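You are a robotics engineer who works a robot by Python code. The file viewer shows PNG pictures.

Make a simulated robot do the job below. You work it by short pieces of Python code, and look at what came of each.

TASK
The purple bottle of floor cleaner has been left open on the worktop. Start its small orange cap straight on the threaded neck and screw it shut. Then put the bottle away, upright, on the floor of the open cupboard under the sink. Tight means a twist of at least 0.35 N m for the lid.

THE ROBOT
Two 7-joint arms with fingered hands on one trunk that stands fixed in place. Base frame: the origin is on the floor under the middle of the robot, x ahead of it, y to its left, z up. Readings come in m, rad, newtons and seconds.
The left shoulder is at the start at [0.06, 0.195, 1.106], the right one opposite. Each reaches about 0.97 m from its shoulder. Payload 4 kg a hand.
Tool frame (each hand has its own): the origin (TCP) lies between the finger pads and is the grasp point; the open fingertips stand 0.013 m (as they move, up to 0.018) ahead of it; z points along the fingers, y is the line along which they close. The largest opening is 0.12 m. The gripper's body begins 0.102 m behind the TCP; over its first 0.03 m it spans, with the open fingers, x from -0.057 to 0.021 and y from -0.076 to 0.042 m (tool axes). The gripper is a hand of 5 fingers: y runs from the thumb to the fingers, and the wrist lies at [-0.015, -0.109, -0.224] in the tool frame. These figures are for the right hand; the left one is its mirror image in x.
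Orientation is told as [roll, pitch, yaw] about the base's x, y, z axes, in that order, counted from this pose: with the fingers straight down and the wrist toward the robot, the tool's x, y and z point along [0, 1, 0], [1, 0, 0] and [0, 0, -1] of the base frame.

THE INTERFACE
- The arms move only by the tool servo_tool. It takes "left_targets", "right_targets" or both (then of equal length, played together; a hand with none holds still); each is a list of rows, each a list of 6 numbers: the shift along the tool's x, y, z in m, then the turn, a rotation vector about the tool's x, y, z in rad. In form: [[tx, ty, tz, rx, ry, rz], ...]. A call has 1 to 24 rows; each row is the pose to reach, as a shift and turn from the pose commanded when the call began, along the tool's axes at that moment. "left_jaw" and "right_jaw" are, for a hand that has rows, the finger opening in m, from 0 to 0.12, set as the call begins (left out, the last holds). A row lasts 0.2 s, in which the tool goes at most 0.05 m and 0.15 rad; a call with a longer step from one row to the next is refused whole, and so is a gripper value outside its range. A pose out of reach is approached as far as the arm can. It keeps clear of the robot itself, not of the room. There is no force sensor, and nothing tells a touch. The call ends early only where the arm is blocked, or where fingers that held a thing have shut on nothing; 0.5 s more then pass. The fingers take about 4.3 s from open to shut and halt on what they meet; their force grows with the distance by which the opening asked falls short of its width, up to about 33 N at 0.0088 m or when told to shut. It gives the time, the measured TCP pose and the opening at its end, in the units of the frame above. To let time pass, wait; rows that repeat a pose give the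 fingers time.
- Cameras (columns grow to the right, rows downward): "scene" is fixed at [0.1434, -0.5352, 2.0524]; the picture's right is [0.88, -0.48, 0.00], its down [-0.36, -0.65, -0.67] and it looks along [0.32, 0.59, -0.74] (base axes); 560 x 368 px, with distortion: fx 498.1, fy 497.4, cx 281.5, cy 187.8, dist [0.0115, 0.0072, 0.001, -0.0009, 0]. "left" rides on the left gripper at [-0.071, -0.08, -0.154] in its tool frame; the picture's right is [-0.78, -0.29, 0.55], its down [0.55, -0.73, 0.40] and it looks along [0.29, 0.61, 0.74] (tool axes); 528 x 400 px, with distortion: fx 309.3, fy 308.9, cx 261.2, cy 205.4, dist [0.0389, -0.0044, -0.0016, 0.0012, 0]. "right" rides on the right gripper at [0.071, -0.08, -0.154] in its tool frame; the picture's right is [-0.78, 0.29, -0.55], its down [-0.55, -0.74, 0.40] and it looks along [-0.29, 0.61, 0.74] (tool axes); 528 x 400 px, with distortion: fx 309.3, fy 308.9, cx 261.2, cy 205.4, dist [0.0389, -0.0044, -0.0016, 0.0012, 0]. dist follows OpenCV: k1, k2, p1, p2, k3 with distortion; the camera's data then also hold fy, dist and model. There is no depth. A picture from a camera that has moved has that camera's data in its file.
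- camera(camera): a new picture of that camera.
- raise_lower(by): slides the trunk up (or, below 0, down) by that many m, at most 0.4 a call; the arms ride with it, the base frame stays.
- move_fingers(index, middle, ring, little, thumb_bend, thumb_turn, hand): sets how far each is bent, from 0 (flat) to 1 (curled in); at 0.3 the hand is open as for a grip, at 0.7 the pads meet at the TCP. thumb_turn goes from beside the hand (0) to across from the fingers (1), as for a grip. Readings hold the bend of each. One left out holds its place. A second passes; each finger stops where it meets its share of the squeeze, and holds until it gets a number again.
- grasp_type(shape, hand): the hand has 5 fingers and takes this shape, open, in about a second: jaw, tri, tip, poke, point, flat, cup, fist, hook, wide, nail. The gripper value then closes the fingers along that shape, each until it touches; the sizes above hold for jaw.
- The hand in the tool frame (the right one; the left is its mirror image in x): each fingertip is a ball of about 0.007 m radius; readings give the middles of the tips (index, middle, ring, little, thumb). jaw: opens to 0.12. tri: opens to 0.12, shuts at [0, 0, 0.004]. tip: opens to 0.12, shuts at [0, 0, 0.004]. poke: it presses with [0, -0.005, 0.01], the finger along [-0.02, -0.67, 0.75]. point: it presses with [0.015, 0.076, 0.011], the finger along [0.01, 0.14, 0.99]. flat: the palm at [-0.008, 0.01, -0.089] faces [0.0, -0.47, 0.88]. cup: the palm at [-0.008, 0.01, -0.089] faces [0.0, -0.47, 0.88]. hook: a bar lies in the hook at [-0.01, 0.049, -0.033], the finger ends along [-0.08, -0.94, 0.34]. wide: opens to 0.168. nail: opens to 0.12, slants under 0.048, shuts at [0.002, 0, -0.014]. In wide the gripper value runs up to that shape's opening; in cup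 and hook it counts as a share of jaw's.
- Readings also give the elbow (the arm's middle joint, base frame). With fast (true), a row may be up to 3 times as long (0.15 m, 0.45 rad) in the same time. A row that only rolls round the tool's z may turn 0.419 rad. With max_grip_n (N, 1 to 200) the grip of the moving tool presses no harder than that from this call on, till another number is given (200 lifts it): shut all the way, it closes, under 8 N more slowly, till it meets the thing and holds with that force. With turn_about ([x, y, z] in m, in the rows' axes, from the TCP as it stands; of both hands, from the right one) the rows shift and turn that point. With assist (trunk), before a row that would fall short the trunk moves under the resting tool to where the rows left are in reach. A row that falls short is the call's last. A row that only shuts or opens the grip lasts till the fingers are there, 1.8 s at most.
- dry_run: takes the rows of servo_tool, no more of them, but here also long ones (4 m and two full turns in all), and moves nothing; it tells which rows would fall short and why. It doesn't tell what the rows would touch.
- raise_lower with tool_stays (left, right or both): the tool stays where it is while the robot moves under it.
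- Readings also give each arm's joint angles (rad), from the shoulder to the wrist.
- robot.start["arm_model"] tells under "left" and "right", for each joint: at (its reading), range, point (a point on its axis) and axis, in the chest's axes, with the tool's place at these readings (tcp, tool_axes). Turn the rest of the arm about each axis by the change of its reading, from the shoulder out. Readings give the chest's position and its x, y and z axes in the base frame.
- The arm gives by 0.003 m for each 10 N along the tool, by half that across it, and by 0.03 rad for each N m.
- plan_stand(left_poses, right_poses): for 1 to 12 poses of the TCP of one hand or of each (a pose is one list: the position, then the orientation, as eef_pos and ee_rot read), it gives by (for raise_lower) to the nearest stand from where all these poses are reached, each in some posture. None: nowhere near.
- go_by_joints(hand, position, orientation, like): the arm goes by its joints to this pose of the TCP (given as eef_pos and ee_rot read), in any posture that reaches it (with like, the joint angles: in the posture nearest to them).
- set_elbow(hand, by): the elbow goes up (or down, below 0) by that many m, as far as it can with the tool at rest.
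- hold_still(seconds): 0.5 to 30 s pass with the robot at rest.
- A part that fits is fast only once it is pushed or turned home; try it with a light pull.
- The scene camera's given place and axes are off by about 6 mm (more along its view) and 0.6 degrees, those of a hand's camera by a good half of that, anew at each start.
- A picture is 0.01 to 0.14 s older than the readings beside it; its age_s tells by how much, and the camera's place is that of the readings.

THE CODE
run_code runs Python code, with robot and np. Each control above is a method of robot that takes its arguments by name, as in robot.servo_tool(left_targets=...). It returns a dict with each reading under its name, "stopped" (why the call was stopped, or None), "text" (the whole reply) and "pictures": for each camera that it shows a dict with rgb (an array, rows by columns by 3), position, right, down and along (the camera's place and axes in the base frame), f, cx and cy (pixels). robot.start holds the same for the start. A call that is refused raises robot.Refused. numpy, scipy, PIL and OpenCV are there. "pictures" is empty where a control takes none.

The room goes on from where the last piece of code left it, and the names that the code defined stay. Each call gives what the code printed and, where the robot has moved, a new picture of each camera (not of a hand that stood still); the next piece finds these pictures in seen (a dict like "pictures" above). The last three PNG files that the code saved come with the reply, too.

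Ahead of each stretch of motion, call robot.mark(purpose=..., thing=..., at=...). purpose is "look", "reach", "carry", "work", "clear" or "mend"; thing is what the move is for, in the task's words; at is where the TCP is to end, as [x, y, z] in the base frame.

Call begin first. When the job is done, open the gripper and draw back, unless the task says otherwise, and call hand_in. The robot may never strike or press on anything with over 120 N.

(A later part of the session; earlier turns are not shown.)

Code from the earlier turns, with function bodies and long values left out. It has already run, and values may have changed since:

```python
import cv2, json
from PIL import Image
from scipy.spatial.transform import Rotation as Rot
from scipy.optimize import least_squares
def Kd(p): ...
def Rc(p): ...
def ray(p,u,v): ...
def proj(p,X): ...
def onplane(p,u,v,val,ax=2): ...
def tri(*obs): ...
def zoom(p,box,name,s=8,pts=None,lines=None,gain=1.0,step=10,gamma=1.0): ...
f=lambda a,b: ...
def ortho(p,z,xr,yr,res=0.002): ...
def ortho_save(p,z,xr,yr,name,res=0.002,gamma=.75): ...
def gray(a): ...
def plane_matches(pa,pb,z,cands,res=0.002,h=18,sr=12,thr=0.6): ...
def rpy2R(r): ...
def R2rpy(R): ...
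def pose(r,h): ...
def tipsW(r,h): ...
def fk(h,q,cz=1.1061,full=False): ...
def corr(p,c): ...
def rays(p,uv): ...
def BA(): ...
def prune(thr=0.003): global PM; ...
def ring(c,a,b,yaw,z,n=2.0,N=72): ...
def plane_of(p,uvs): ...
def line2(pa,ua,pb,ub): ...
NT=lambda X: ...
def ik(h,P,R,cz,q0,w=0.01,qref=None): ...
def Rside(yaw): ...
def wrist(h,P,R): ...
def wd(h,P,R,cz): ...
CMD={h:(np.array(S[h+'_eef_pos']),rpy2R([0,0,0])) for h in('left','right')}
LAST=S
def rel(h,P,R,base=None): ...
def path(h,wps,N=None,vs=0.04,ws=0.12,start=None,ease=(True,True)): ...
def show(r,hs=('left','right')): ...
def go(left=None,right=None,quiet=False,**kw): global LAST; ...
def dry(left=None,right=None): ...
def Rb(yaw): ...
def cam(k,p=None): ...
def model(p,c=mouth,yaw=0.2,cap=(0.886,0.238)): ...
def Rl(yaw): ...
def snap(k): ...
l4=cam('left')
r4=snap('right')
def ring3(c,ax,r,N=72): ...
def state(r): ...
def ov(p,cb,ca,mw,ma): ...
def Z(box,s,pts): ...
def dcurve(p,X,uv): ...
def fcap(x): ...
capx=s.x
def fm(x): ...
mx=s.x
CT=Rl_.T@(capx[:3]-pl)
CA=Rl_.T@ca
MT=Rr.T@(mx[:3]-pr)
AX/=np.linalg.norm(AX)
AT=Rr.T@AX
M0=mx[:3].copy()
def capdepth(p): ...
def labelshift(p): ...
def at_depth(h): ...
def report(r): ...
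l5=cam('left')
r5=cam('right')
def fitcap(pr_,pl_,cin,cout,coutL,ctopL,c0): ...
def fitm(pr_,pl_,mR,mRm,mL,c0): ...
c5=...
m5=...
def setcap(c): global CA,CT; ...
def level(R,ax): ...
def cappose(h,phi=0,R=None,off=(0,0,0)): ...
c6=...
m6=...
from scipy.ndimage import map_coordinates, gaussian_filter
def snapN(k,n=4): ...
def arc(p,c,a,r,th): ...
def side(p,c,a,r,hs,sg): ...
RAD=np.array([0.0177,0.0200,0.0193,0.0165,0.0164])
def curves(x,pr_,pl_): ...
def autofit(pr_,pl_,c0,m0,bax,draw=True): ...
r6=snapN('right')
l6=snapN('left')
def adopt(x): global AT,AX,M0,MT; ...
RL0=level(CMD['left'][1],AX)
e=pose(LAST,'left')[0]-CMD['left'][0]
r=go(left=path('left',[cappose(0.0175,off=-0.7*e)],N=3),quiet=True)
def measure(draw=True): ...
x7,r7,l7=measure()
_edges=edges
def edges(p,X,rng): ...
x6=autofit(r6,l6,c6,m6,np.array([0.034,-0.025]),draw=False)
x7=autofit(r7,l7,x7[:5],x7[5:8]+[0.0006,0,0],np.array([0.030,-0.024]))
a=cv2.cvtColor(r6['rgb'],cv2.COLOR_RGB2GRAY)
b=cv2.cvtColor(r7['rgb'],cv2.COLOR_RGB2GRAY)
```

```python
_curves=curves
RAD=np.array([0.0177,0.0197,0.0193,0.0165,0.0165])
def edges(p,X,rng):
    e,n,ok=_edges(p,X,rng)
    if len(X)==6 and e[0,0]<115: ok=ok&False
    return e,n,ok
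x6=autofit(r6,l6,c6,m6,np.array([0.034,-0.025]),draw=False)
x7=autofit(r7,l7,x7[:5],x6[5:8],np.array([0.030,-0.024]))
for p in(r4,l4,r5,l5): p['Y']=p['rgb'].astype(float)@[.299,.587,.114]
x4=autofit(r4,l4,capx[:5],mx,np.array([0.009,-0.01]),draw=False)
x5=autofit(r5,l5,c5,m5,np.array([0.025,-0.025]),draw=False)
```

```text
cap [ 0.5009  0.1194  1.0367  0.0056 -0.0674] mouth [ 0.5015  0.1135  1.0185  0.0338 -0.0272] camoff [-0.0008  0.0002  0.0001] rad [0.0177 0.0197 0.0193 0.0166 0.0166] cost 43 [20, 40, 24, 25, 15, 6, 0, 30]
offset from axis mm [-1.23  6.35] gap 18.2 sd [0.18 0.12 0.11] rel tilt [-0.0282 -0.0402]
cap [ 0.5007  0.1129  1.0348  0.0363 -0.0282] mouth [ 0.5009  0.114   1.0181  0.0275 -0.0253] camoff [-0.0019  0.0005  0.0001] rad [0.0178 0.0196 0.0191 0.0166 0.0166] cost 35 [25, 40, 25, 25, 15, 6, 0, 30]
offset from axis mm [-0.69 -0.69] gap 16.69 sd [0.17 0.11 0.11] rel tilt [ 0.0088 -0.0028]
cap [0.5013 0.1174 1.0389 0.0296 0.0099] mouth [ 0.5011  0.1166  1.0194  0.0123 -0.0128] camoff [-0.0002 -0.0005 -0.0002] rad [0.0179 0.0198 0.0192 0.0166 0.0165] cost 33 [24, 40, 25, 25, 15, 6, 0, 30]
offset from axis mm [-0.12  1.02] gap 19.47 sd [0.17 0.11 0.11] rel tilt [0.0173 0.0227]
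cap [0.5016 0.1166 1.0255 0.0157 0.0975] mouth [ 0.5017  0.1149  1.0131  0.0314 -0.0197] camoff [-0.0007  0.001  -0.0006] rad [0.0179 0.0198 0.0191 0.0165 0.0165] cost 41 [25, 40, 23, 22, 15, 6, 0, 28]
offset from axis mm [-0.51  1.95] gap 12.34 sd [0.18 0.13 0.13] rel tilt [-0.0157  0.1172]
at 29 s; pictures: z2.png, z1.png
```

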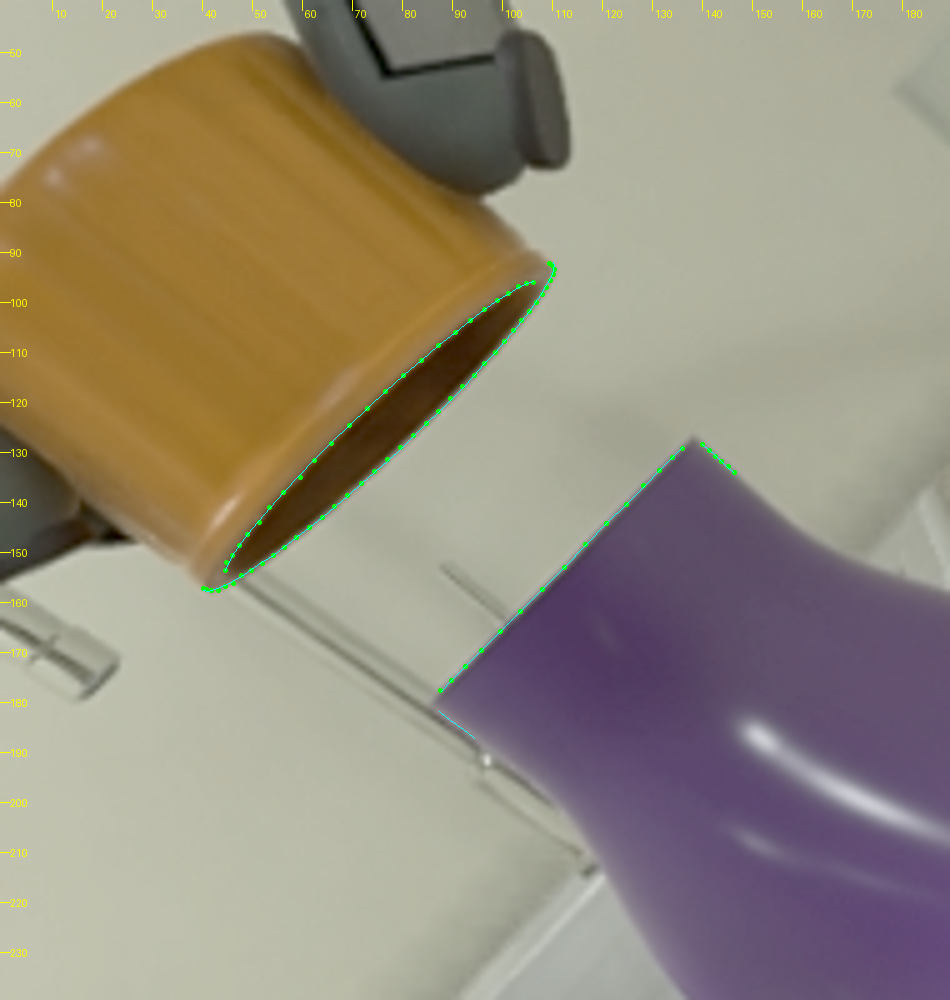

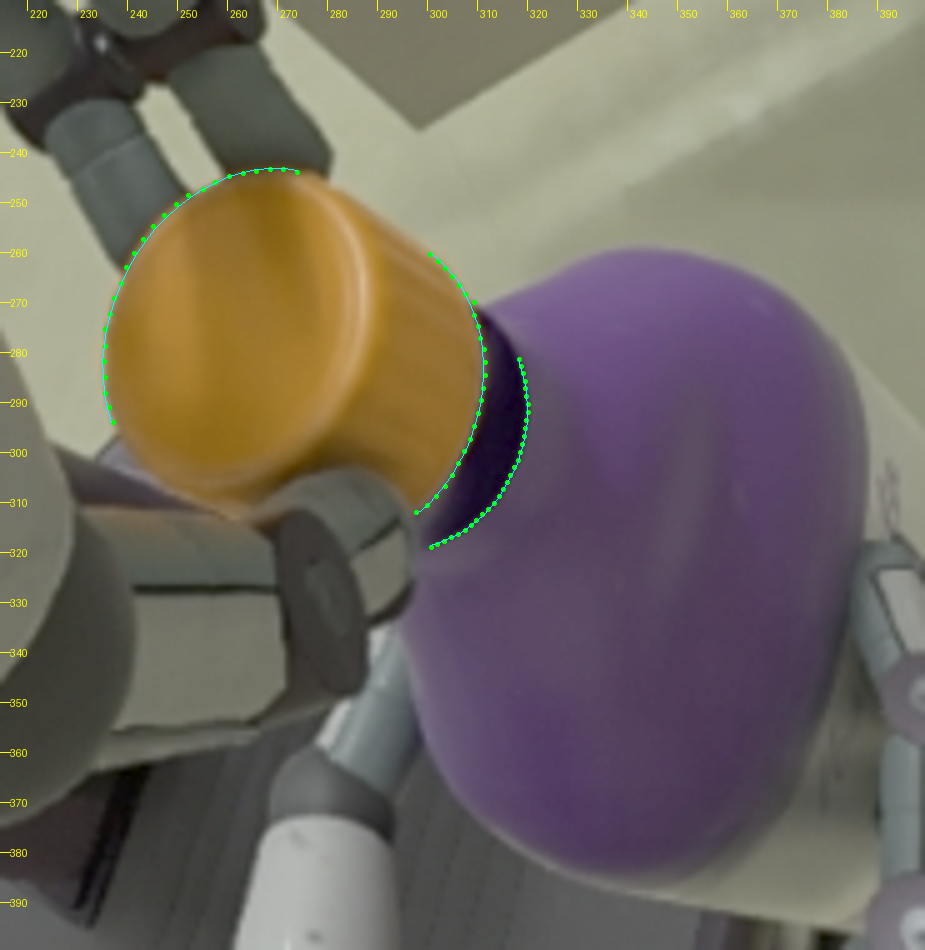

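```python
adopt(x7); hov_r=LAST; R4=r7
p0,Rq=CMD['left']; d=np.array([0.0009,0.0006,0])
r=go(left=[(p0+d,Rq),(p0+d-0.0012*AX,Rq),(p0+d-0.0028*AX,Rq),(p0+d-0.004*AX,Rq)],quiet=True); report(r)
x8,r8,l8=measure()
```

```text
t 29.9 Lerr [-1.4  0.2  0.2] [-0.  2. -0.] Rshift [ 0.   0.  -0.1] [-2. -1. -1.] model [ 0.1 -0.1 12.9] seen [12.  11.4 11.1 11.1 11.3] label [ 0.4 -1.2] w 0.0288 0.0476
cap [ 0.501   0.1127  1.0314  0.0466 -0.049 ] mouth [ 0.5     0.1136  1.018   0.0229 -0.0213] camoff [-0.0011 -0.0003 -0.0002] rad [0.0179 0.0198 0.0193 0.0166 0.0166] cost 36 [22, 37, 24, 25, 15, 6, 0, 29]
offset from axis mm [ 0.69 -0.56] gap 13.47 sd [0.2  0.12 0.11] rel tilt [ 0.0237 -0.0276]
at 30 s; pictures: scene, left, z2.png, z1.png
```

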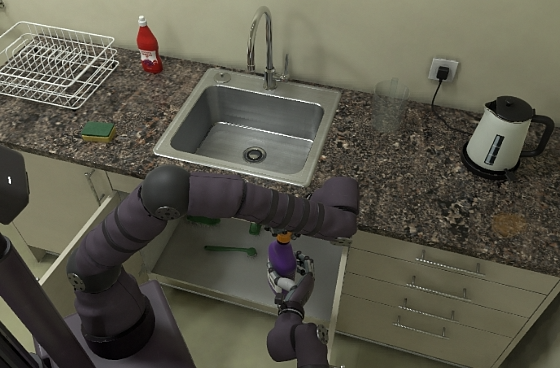

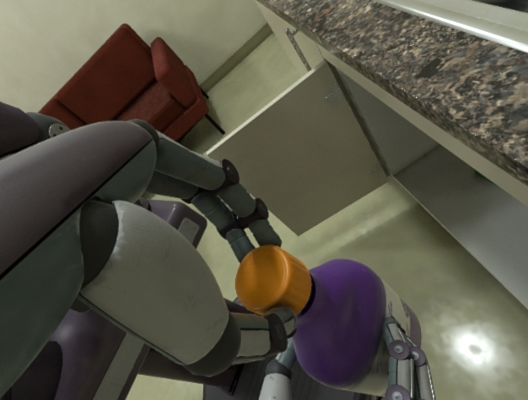

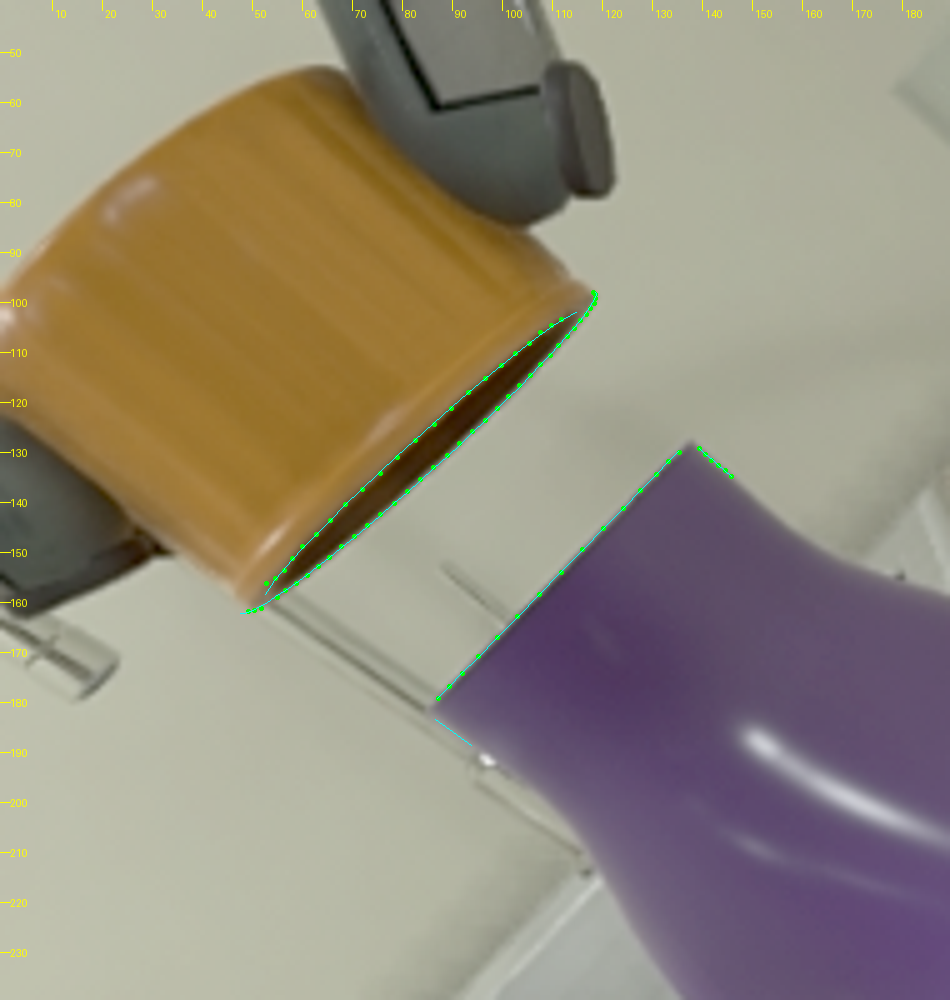

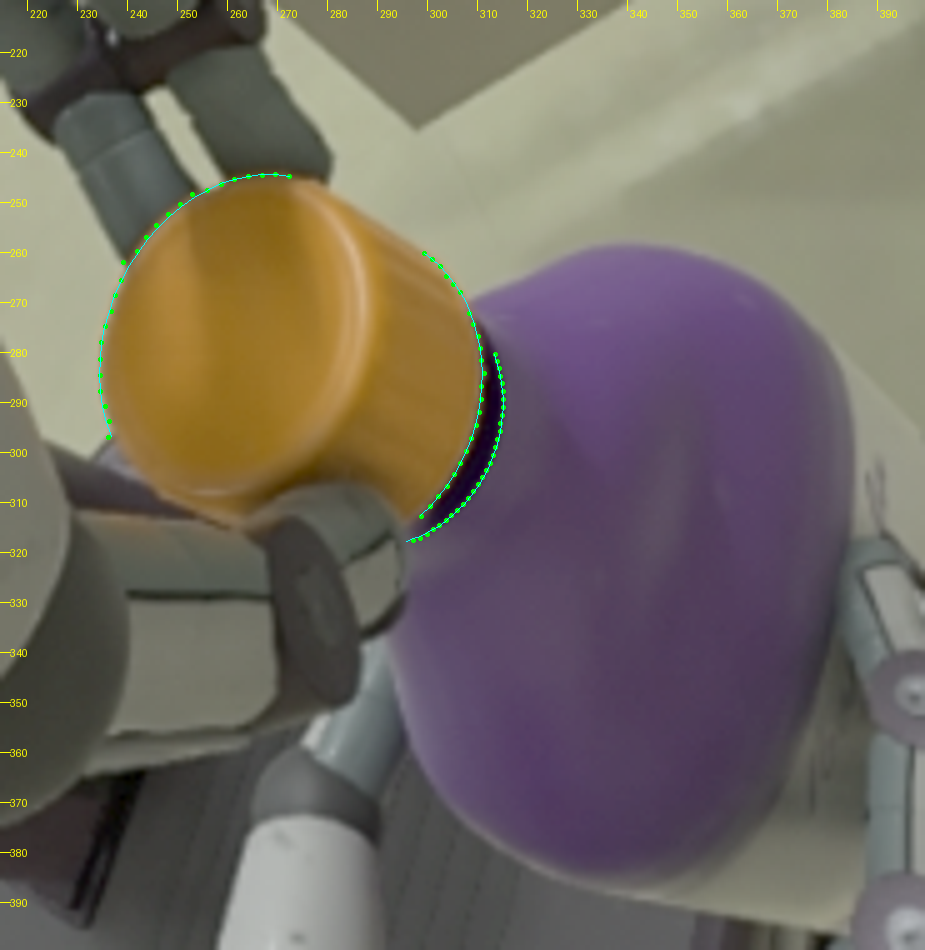

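```python
adopt(x8)
p0,Rq=CMD['left']; d=np.array([-0.0006,0.0004,0])
r=go(left=[(p0+d-0.0012*AX,Rq),(p0+d-0.0028*AX,Rq),(p0+d-0.004*AX,Rq)],quiet=True); report(r)
x9,r9,l9=measure(); print(LAST['left_fingertips'],LAST['right_fingertips'])
```

```text
t 30.9 Lerr [-0.6 -0.8  1.6] [-0.  2. -0.] Rshift [ 1.1  0.  -0.6] [-2. -1. -1.] model [ 0.  -1.3 11.4] seen [10.   9.   8.4  8.2  8.3] label [ 0.8 -2.8] w 0.0288 0.0476
cap [0.5007 0.1124 1.029  0.1246 0.0013] mouth [ 0.4981  0.1137  1.0173  0.0168 -0.0214] camoff [-0.0023 -0.0001  0.0008] rad [0.0178 0.0197 0.0189 0.0184 0.0166] cost 58 [25, 40, 18, 24, 14, 6, 0, 29]
offset from axis mm [ 2.46 -1.13] gap 11.79 sd [0.24 0.15 0.12] rel tilt [0.1079 0.0227]
[[-0.0091, 0.0182, 0.0051], [0.008, 0.0194, 0.0043], [0.0251, -0.0058, -0.0781], [0.0377, -0.0074, -0.0841], [0.0004, -0.0257, 0.0044]] [[0.0048, 0.0338, 0.0046], [-0.011, 0.0341, 0.0048], [-0.027, 0.0352, 0.0005], [-0.0416, 0.0328, -0.0145], [-0.0018, -0.0352, 0.0037]]
at 31 s; pictures: scene, left, z2.png, z1.png
```

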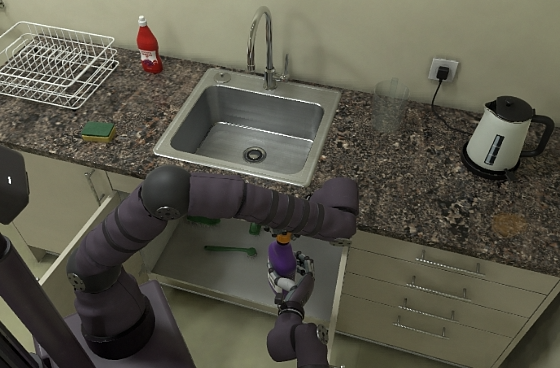

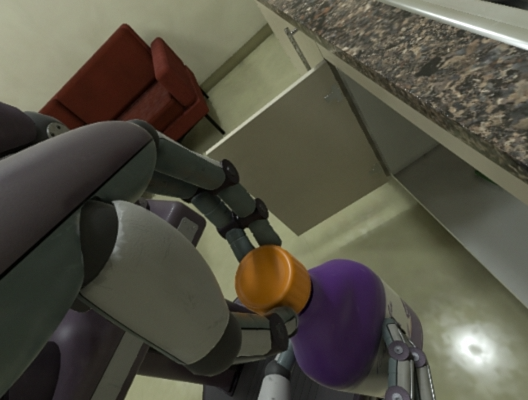

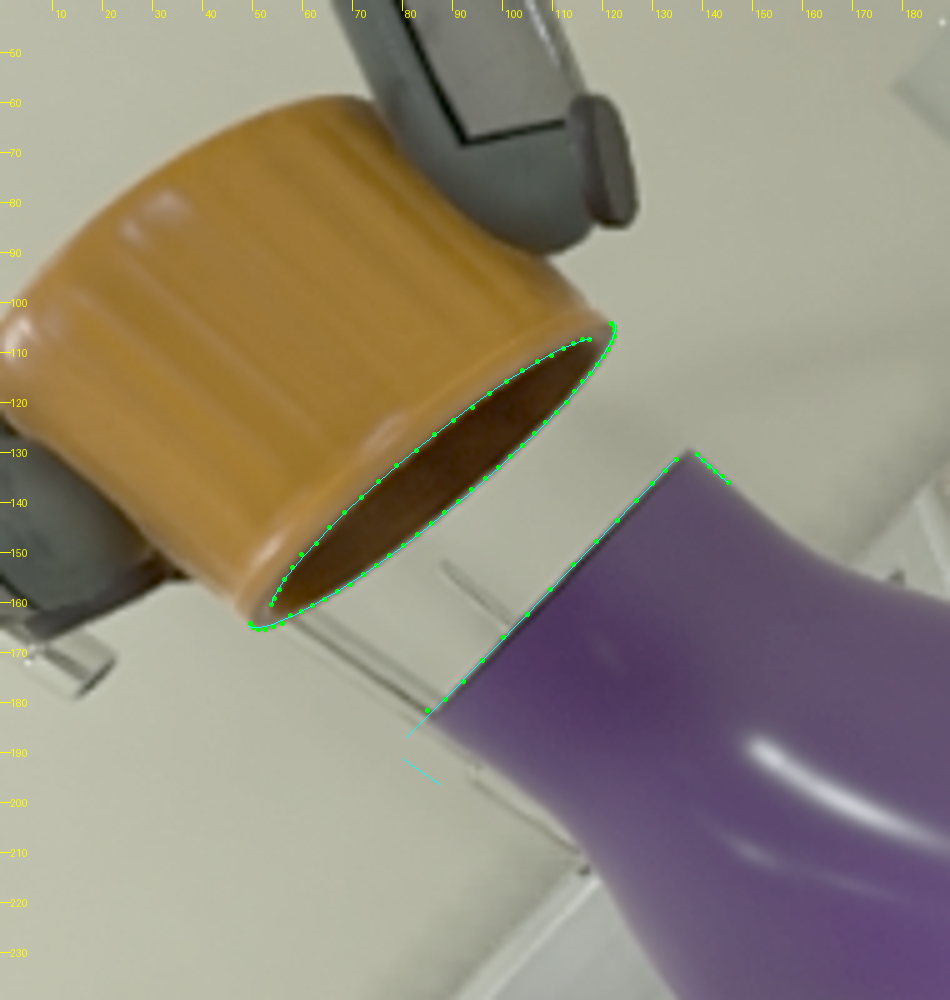

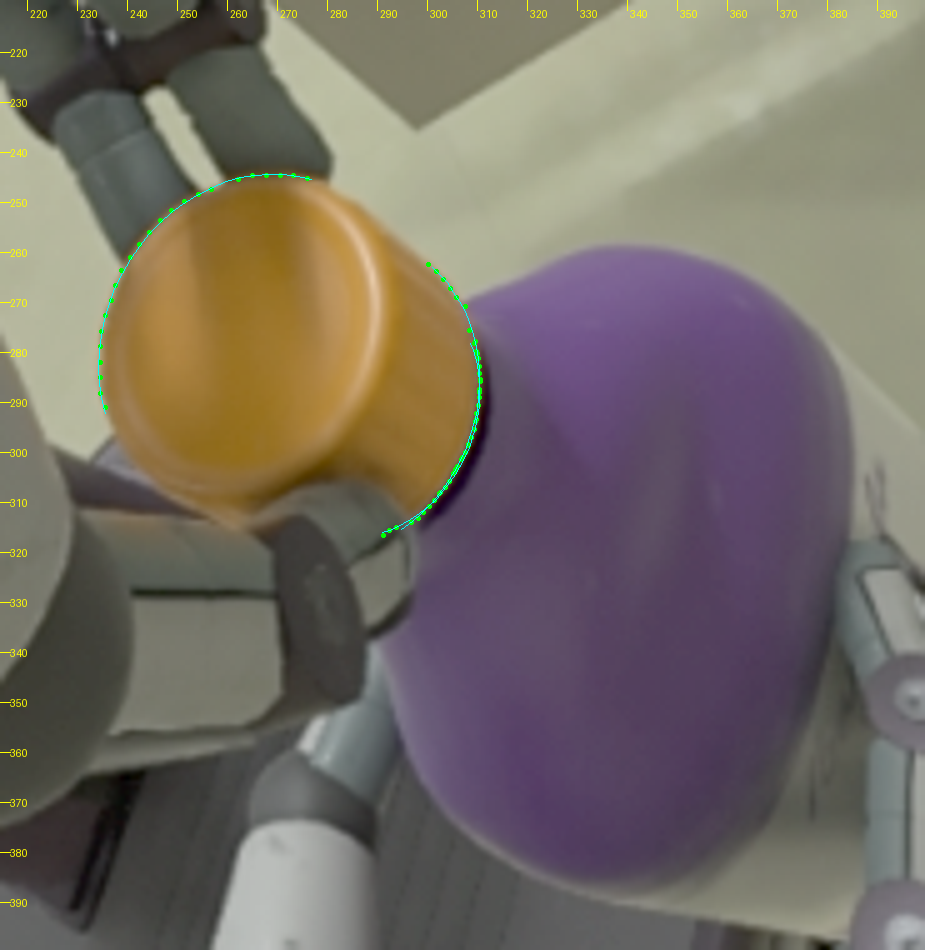

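```python
p0,Rq=CMD['left']; d=np.array([-0.0024,0.0011,0])
r=go(left=[(p0+0.4*d+0.0008*AX,Rq),(p0+0.8*d+0.0008*AX,Rq),(p0+d,Rq)],quiet=True); report(r)
def measure(draw=True,c0=None,m0=None):
    a,b=snapN('right'),snapN('left'); cb,ca,mw,ma=state(LAST)
    return autofit(a,b,np.r_[cb,ca[:2]/ca[2]] if c0 is None else c0,mw if m0 is None else m0,ma[:2]/ma[2],draw),a,b
def edges(p,X,rng):
    e,n,ok=_edges(p,X,rng)
    if len(X)==30: ok=ok&False
    return e,n,ok
x10,r10,l10=measure(); print(LAST['left_fingertips'],LAST['right_fingertips'])
```

```text
t 31.9 Lerr [-1.3  0.3 -1.2] [ 1. -0. -3.] Rshift [0.  0.3 1.4] [-2. -2.  1.] model [-1.9  0.6  6.6] seen [7.8 7.2 6.8 6.7 6.9] label [ 1.6 -3.4] w 0.0289 0.0476
cap [ 0.4976  0.1172  1.0271  0.0473 -0.0792] mouth [ 0.4986  0.1123  1.0185  0.0157 -0.0158] camoff [-0.0034  0.0012 -0.0002] rad [0.0177 0.0194 0.0197 0.0165 0.0165] cost 75 [21, 34, 24, 23, 15, 6, 6, 0]
offset from axis mm [-1.09  4.94] gap 8.56 sd [1.75 2.25 0.16] rel tilt [ 0.0316 -0.0633]
[[-0.0091, 0.0182, 0.0051], [0.008, 0.0194, 0.0043], [0.0251, -0.0058, -0.0781], [0.0377, -0.0074, -0.0841], [0.0004, -0.0257, 0.0044]] [[0.0048, 0.0338, 0.0046], [-0.011, 0.0341, 0.0048], [-0.027, 0.0352, 0.0005], [-0.043, 0.0331, -0.0148], [-0.0026, -0.0347, 0.0038]]
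at 32 s; pictures: scene, z2.png, z1.png
```

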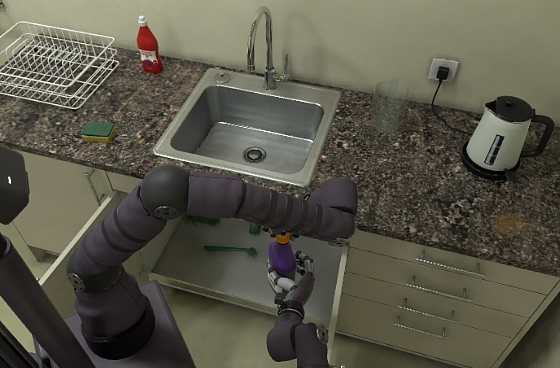

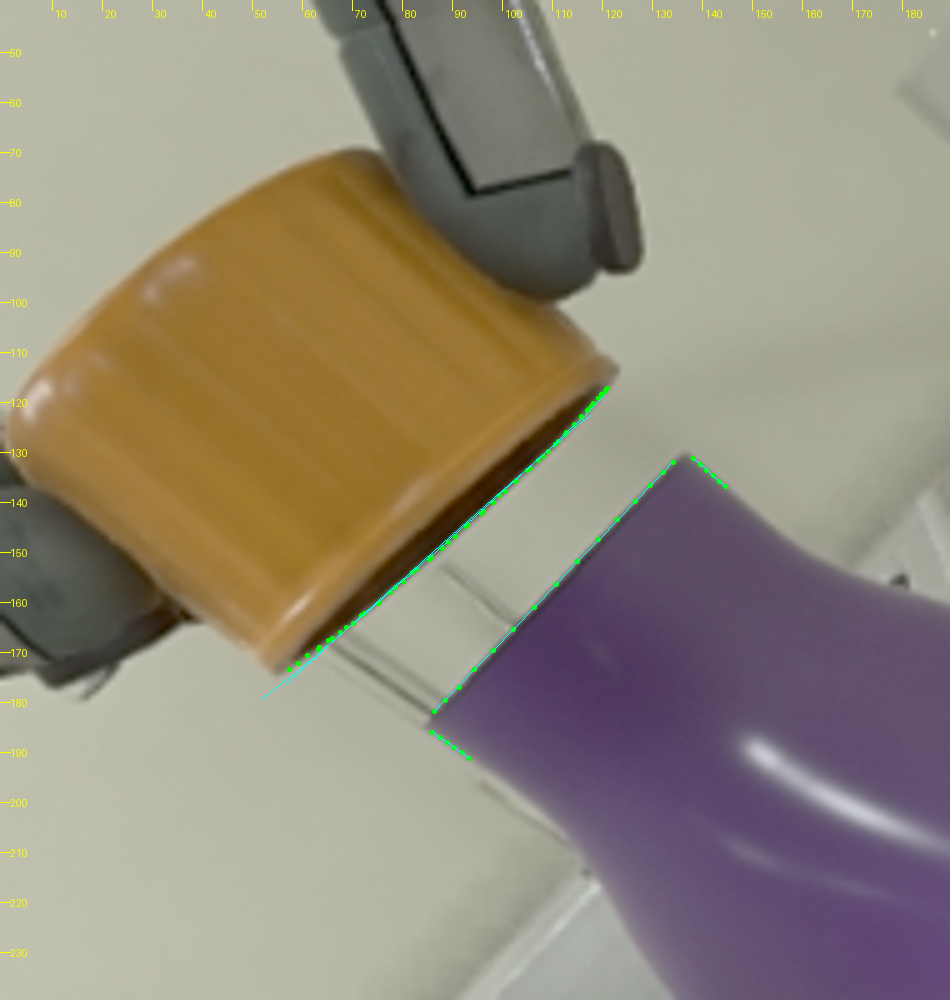

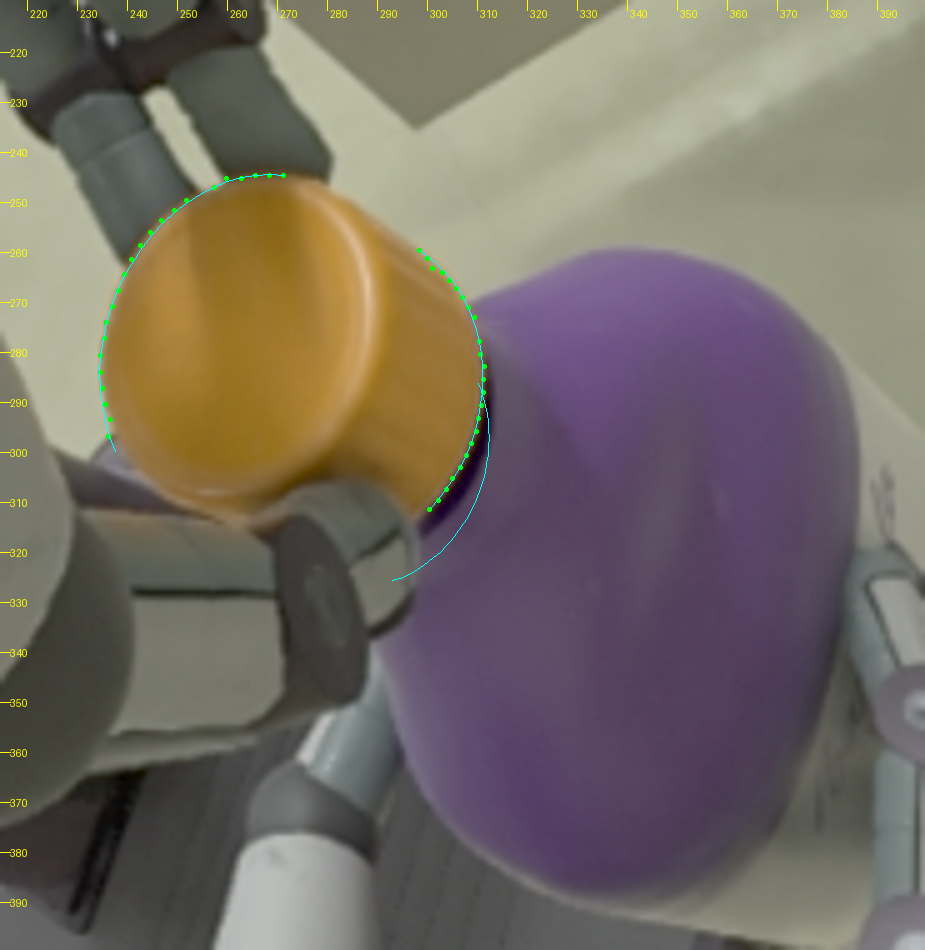

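```python
def fitR(p,inits,m0,bax,draw=True):
    # cap on the neck: right camera only, with the cap held near the neck's axis along the view
    best=None
    def cv(x):
        c,a,m,b=x[:3],np.r_[x[3:5],1],x[5:8],np.r_[x[8:10],1]; an=a/np.linalg.norm(a); L=np.linspace
        return [arc(p,c+0.0005*an,a,0.0197,L(85,275,40)),arc(p,c+0.0228*an,a,0.0183,L(-50,50,21)),side(p,c,a,0.0192,L(.003,.006,7),1),side(p,c,a,0.0192,L(.003,.006,7),-1),
                arc(p,m,b,0.0165,L(-60,60,15)),side(p,m,b,0.0165,L(-.0045,-.001,6),1),side(p,m,b,0.0165,L(-.0045,-.001,6),-1)]
    return cv
x10=autofit(r10,l10,np.array([0.4997,0.1133,1.0275,0.06,-0.025]),np.array([0.4993,0.1137,1.0183]),np.array([0.016,-0.02]),draw=False)
p0,Rq=CMD['left']; d=np.array([0.0012,-0.0004,0])
r=go(left=[(p0+0.5*d-0.0012*AX,Rq),(p0+d-0.0032*AX,Rq),(p0+d-0.005*AX,Rq)],quiet=True); p=report(r)
zoom(p,(0,40,190,240),'z2.png',5,gamma=.6)
```

```text
cap [ 0.4995  0.1153  1.0277  0.0733 -0.0325] mouth [ 0.4986  0.1124  1.0186  0.0143 -0.0159] camoff [-0.001  -0.0003  0.0003] rad [0.0178 0.0198 0.0193 0.0165 0.0165] cost 26 [21, 40, 25, 24, 15, 6, 6, 0]
offset from axis mm [0.75 3.04] gap 9.15 sd [0.87 1.4  0.1 ] rel tilt [ 0.059  -0.0165]
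t 33.0 Lerr [-2.1  0.7  0.6] [-1.  1. -2.] Rshift [0.2 0.1 0.9] [-2. -1. -1.] model [-1.9  0.8  3.9] seen [4.5 4.1 3.8 3.5 3.5] label [ 1.2 -3.1] w 0.0289 0.0476
at 33 s; pictures: scene, left, z2.png
```

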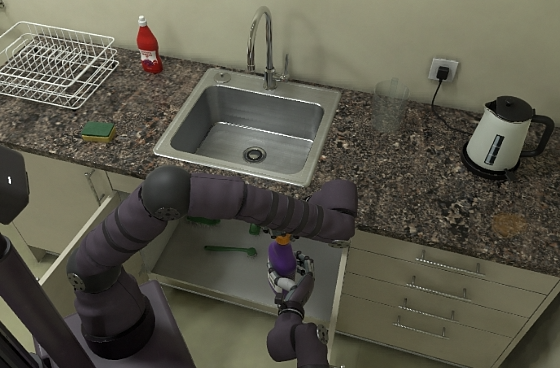

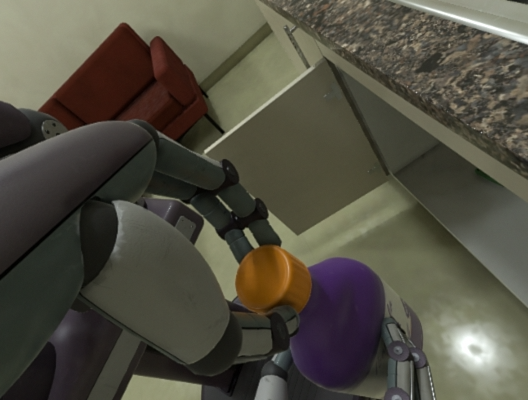

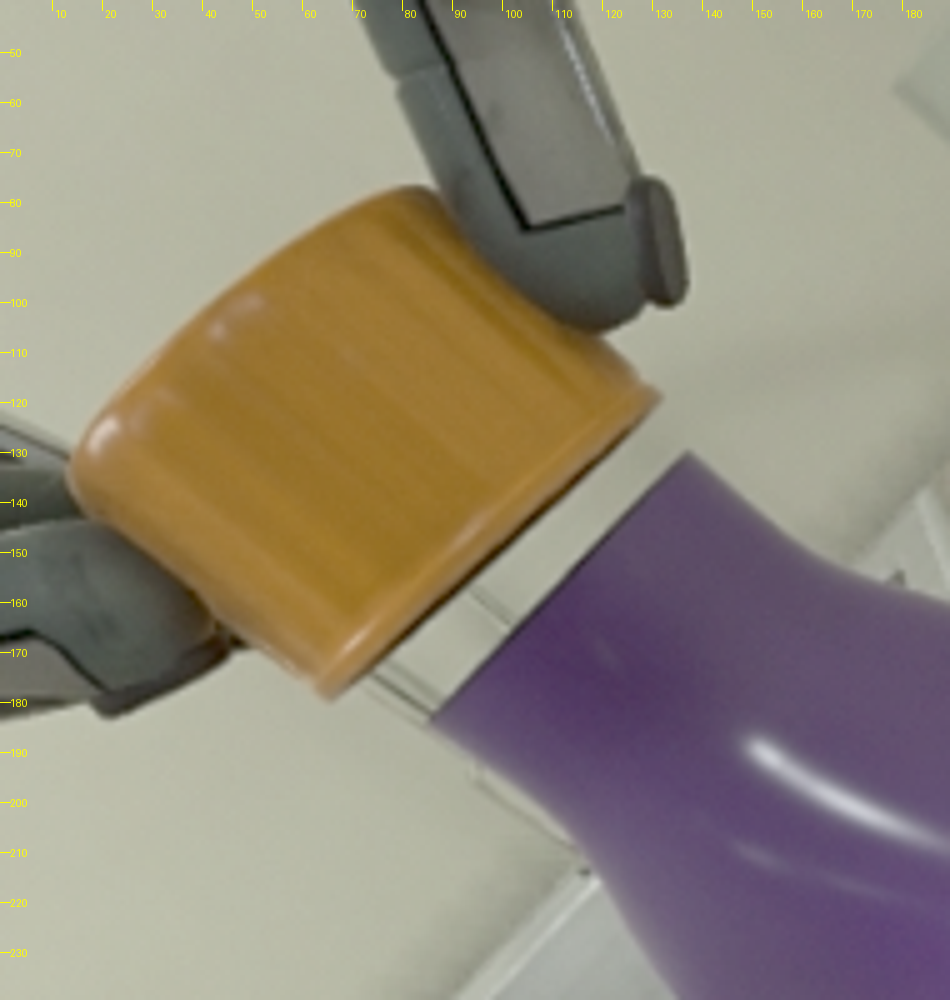

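```python
p0,Rq=CMD['left']; piv=p0+Rq@(CT+0.006*CA)
def tiltrow(f,dz,tx,ty,d=(0,0,0)):
    T=Rot.from_rotvec(np.array([-ty,tx,0])*f).as_matrix(); return (piv+T@(p0-piv)-dz*AX+f*np.array(d),T@Rq)
r=go(left=[tiltrow(f,dz,-0.048,0.017,(0.0005,0,0)) for f,dz in((.35,.0008),(.75,.002),(1,.0036),(1,.005))],quiet=True); p=report(r); show(r)
zoom(p,(0,40,190,240),'z2.png',5,gamma=.6)
```

```text
t 34.0 Lerr [-2.1  0.2  1.8] [-1.  0. -4.] Rshift [0.2 0.2 0.9] [-2. -1.  1.] model [-1.2  0.3  0. ] seen [0.5 0.4 0.5 0.5 0.6] label [ 1.4 -2.6] w 0.0289 0.0476
t 34.0 stopped None chest 1.1053
left [0.4982 0.116  1.0386] [-0.045, -0.074, 2.301] w 0.0289 err [-0.0021  0.0002  0.0018] [-0.0006  0.0005 -0.0035] 
   q [-0.969, 0.789, -0.637, 1.616, -0.195, 1.655, 2.768] elbow [0.2325, 0.073, 1.3895]
right [0.4988 0.1186 0.9206] [1.393, 0.004, -0.002] w 0.0476 err [-0.0012 -0.0014  0.0006] [-0.0033  0.004  -0.002 ] 
   q [1.07, 1.754, 1.271, 2.164, 0.485, -0.394, -1.063] elbow [0.2576, -0.437, 0.9392]
at 34 s; pictures: scene, left, z2.png
```

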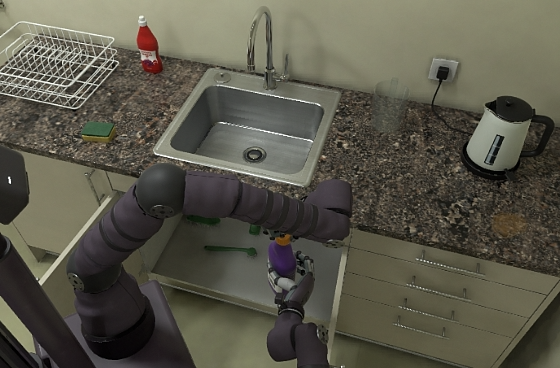

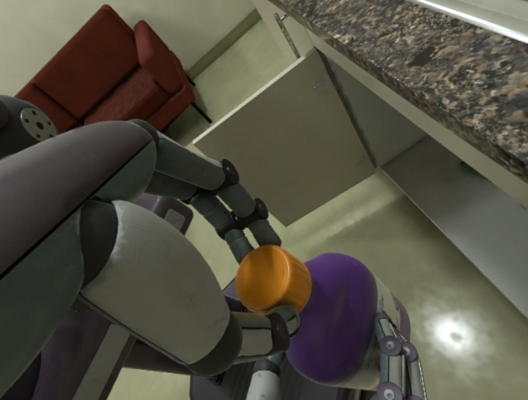

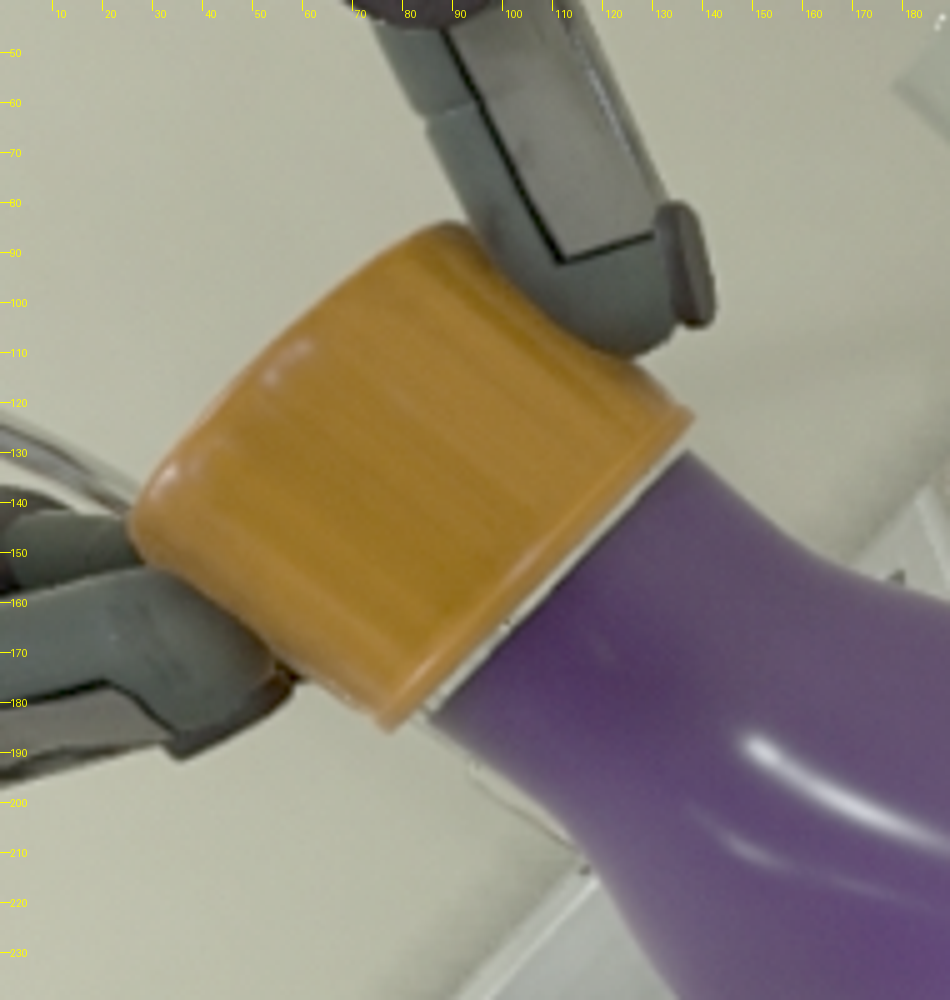

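```python
pa=p
p0,Rq=CMD['left']
r=go(left=[(p0-0.0012*AX,Rq),(p0-0.0024*AX,Rq),(p0-0.003*AX,Rq)],quiet=True); p=report(r)
zoom(p,(0,40,190,240),'z2.png',5,gamma=.6); print(LAST['left_fingertips'],LAST['right_fingertips'])
```

```text
t 34.9 Lerr [-0.9  0.2  1.7] [-1.  0. -4.] Rshift [0.1 0.2 1.2] [-2. -1.  1.] model [ 0.1  0.3 -3.4] seen [-3.8 -3.9 -3.9 -3.8 -3.7] label [ 1.4 -2.1] w 0.0288 0.0476
[[-0.0086, 0.0207, 0.0049], [0.0086, 0.0202, 0.0045], [0.0251, -0.0058, -0.0781], [0.0377, -0.0074, -0.0841], [-0.0019, -0.0257, 0.0036]] [[0.0048, 0.0338, 0.0046], [-0.011, 0.0341, 0.0048], [-0.027, 0.0352, 0.0005], [-0.0419, 0.0336, -0.0154], [-0.0024, -0.035, 0.004]]
at 35 s; pictures: scene, left, z2.png
```

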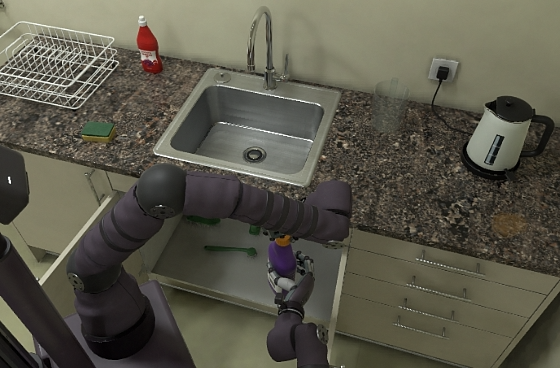

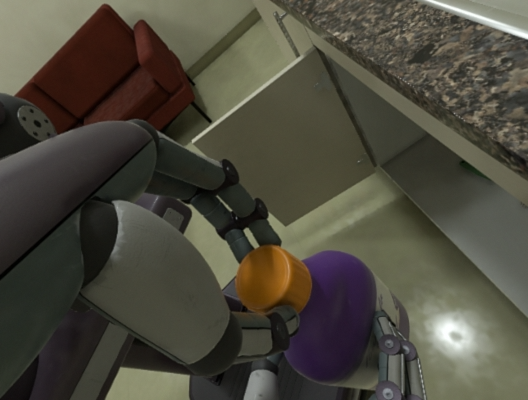

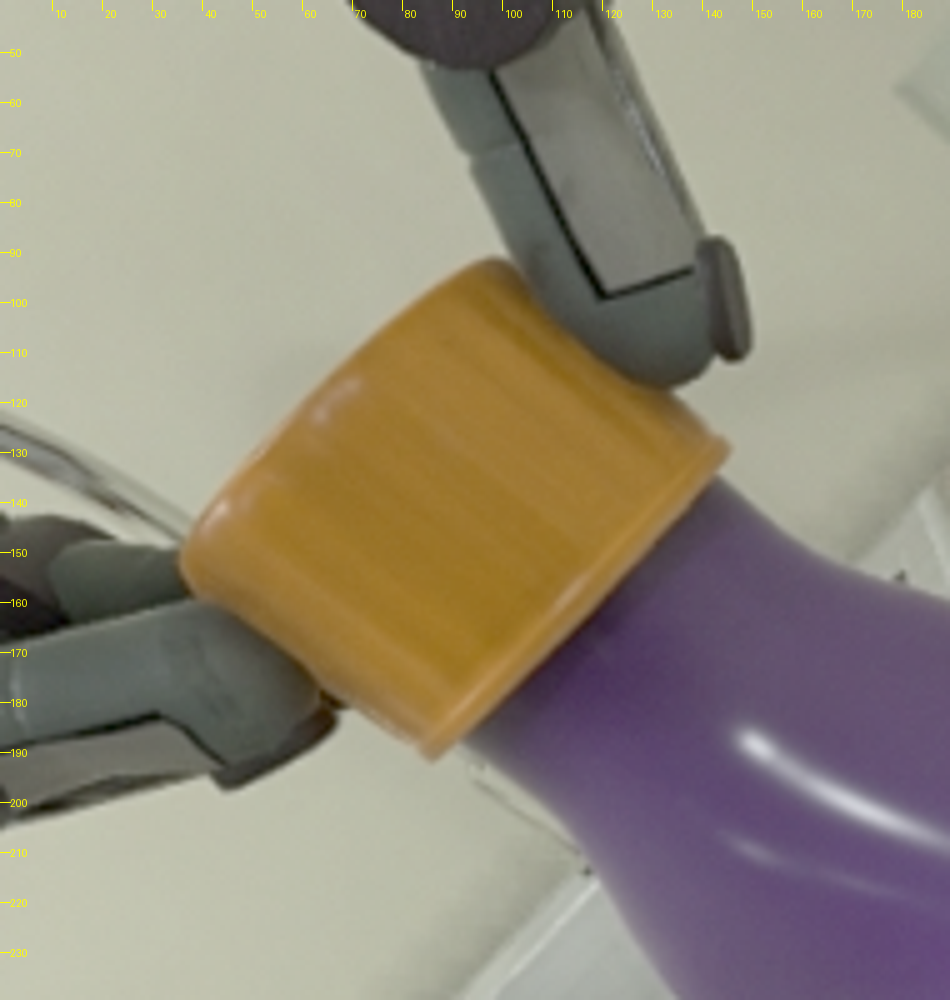

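```python
pb=p
p0,Rq=CMD['left']
r=go(left=[(p0-0.0015*AX,Rq),(p0-0.003*AX,Rq),(p0-0.004*AX,Rq)],quiet=True); p=report(r)
zoom(p,(0,40,190,240),'z2.png',5,gamma=.6); print(LAST['left_fingertips'],LAST['right_fingertips'])
```

```text
t 35.8 Lerr [-1.4  1.4  1.9] [-1.  0. -4.] Rshift [1.3 0.9 0.2] [-4.  1. -1.] model [-1.9  0.7 -6.2] seen [-4.3 -4.3 -4.4 -4.1 -4. ] label [ 2.2 -2.4] w 0.0288 0.0476
[[-0.0086, 0.0207, 0.0049], [0.0086, 0.0202, 0.0045], [0.0251, -0.0058, -0.0781], [0.0377, -0.0074, -0.0841], [-0.0019, -0.0257, 0.0036]] [[0.0048, 0.0338, 0.0046], [-0.011, 0.0341, 0.0048], [-0.027, 0.0352, 0.0005], [-0.0419, 0.0336, -0.0154], [-0.0024, -0.035, 0.004]]
at 36 s; pictures: scene, z2.png
```

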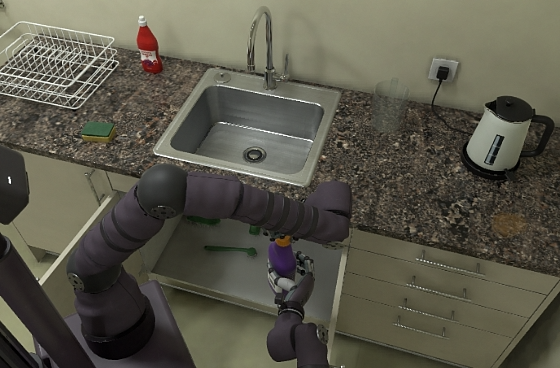

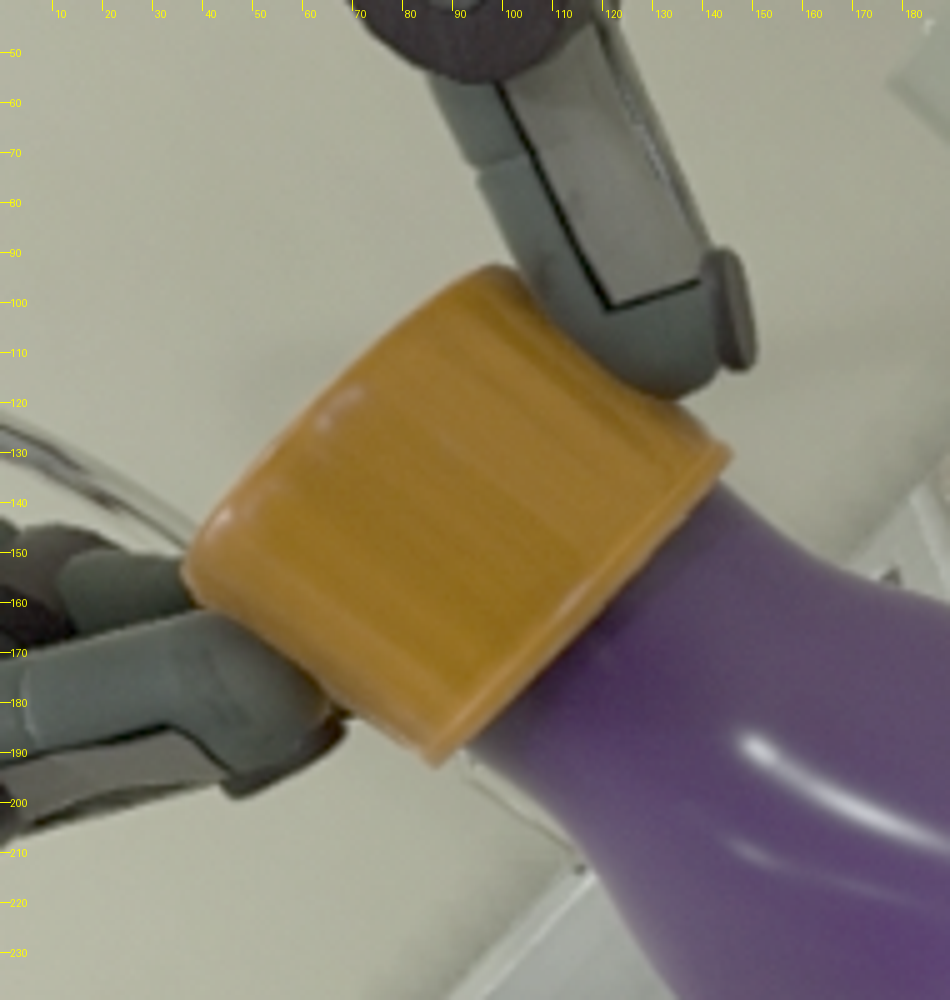

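```python
pc=p; seat_r=LAST; seatL=snapN('left')
AX=np.array([0.014,-0.017,1]);AX/=np.linalg.norm(AX)
p0,Rq=CMD['left']; CTm=CT+0.010*CA
pivc=p0+Rq@CTm; pl,Rl_=pose(LAST,'left'); pivm=pl+Rl_@CTm; print(CT,CA,Rq@CA,pivc,pivm)
PIV=np.r_[(pivc[:2]+pivm[:2])/2,pivc[2]]; RS=Rq; PITCHS=0.003
def screw(a):
    R=Rot.from_rotvec(-AX*a).as_matrix()@RS; return (PIV-AX*PITCHS*a/2/np.pi-R@CTm,R)
d=dry(left=[screw(0.3*i) for i in range(1,25)])
ANG=0.0
def turn(to,w=0.14,**kw):
    global ANG
    n=int(np.ceil((to-ANG)/w))+1; v=np.ones(n); v[0]=.5; v[-1]=.5
    a=ANG+np.cumsum(v)/v.sum()*(to-ANG); r=go(left=[screw(x) for x in a],quiet=True,**kw); ANG=to
    print('ang',round(ANG,2),r['left_joint angles'],r['left_elbow']); return report(r)
robot.mark(purpose="work",thing="small orange cap",at=[float(v) for v in screw(6.0)[0]])
p=turn(1.8)
zoom(p,(0,40,190,240),'z2.png',5,gamma=.6)
```

```text
[ 0.0016 -0.0034  0.0194] [-0.0219  0.0525 -0.9984] [-0.0032 -0.032   0.9995] [0.5009 0.1137 1.0202] [0.4995 0.1151 1.0221]
left hand would fall short: row 11, 12, 13, 14, 15, 16, 17, 18 (row 11: joint 6, 7 at its end (1 is at the shoulder); short by 0.002 m and 2.094 rad; another posture of the arm reaches the last pose; with assist the robot looks for a place from which the rows are in reach)
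left fingertips at the last pose, as now bent (base frame): [[0.513, 0.135, 1.023], [0.496, 0.139, 1.024], [0.473, 0.111, 1.103], [0.459, 0.112, 1.109], [0.497, 0.092, 1.021]]
ang 1.8 [-1.164, 0.204, -0.71, 2.438, -1.363, 0.728, 2.04] [0.1228, 0.2333, 1.4503]
t 39.1 Lerr [-0.6  0.7  2.6] [ 1. -5.  3.] Rshift [0.6 0.8 0.1] [-2. -1. -1.] model [-0.9  0.7 -6.2] seen [-5.7 -5.7 -5.9 -5.8 -5.8] label [ 0.4 -2.2] w 0.0288 0.0476
at 39 s; pictures: scene, left, z2.png
```

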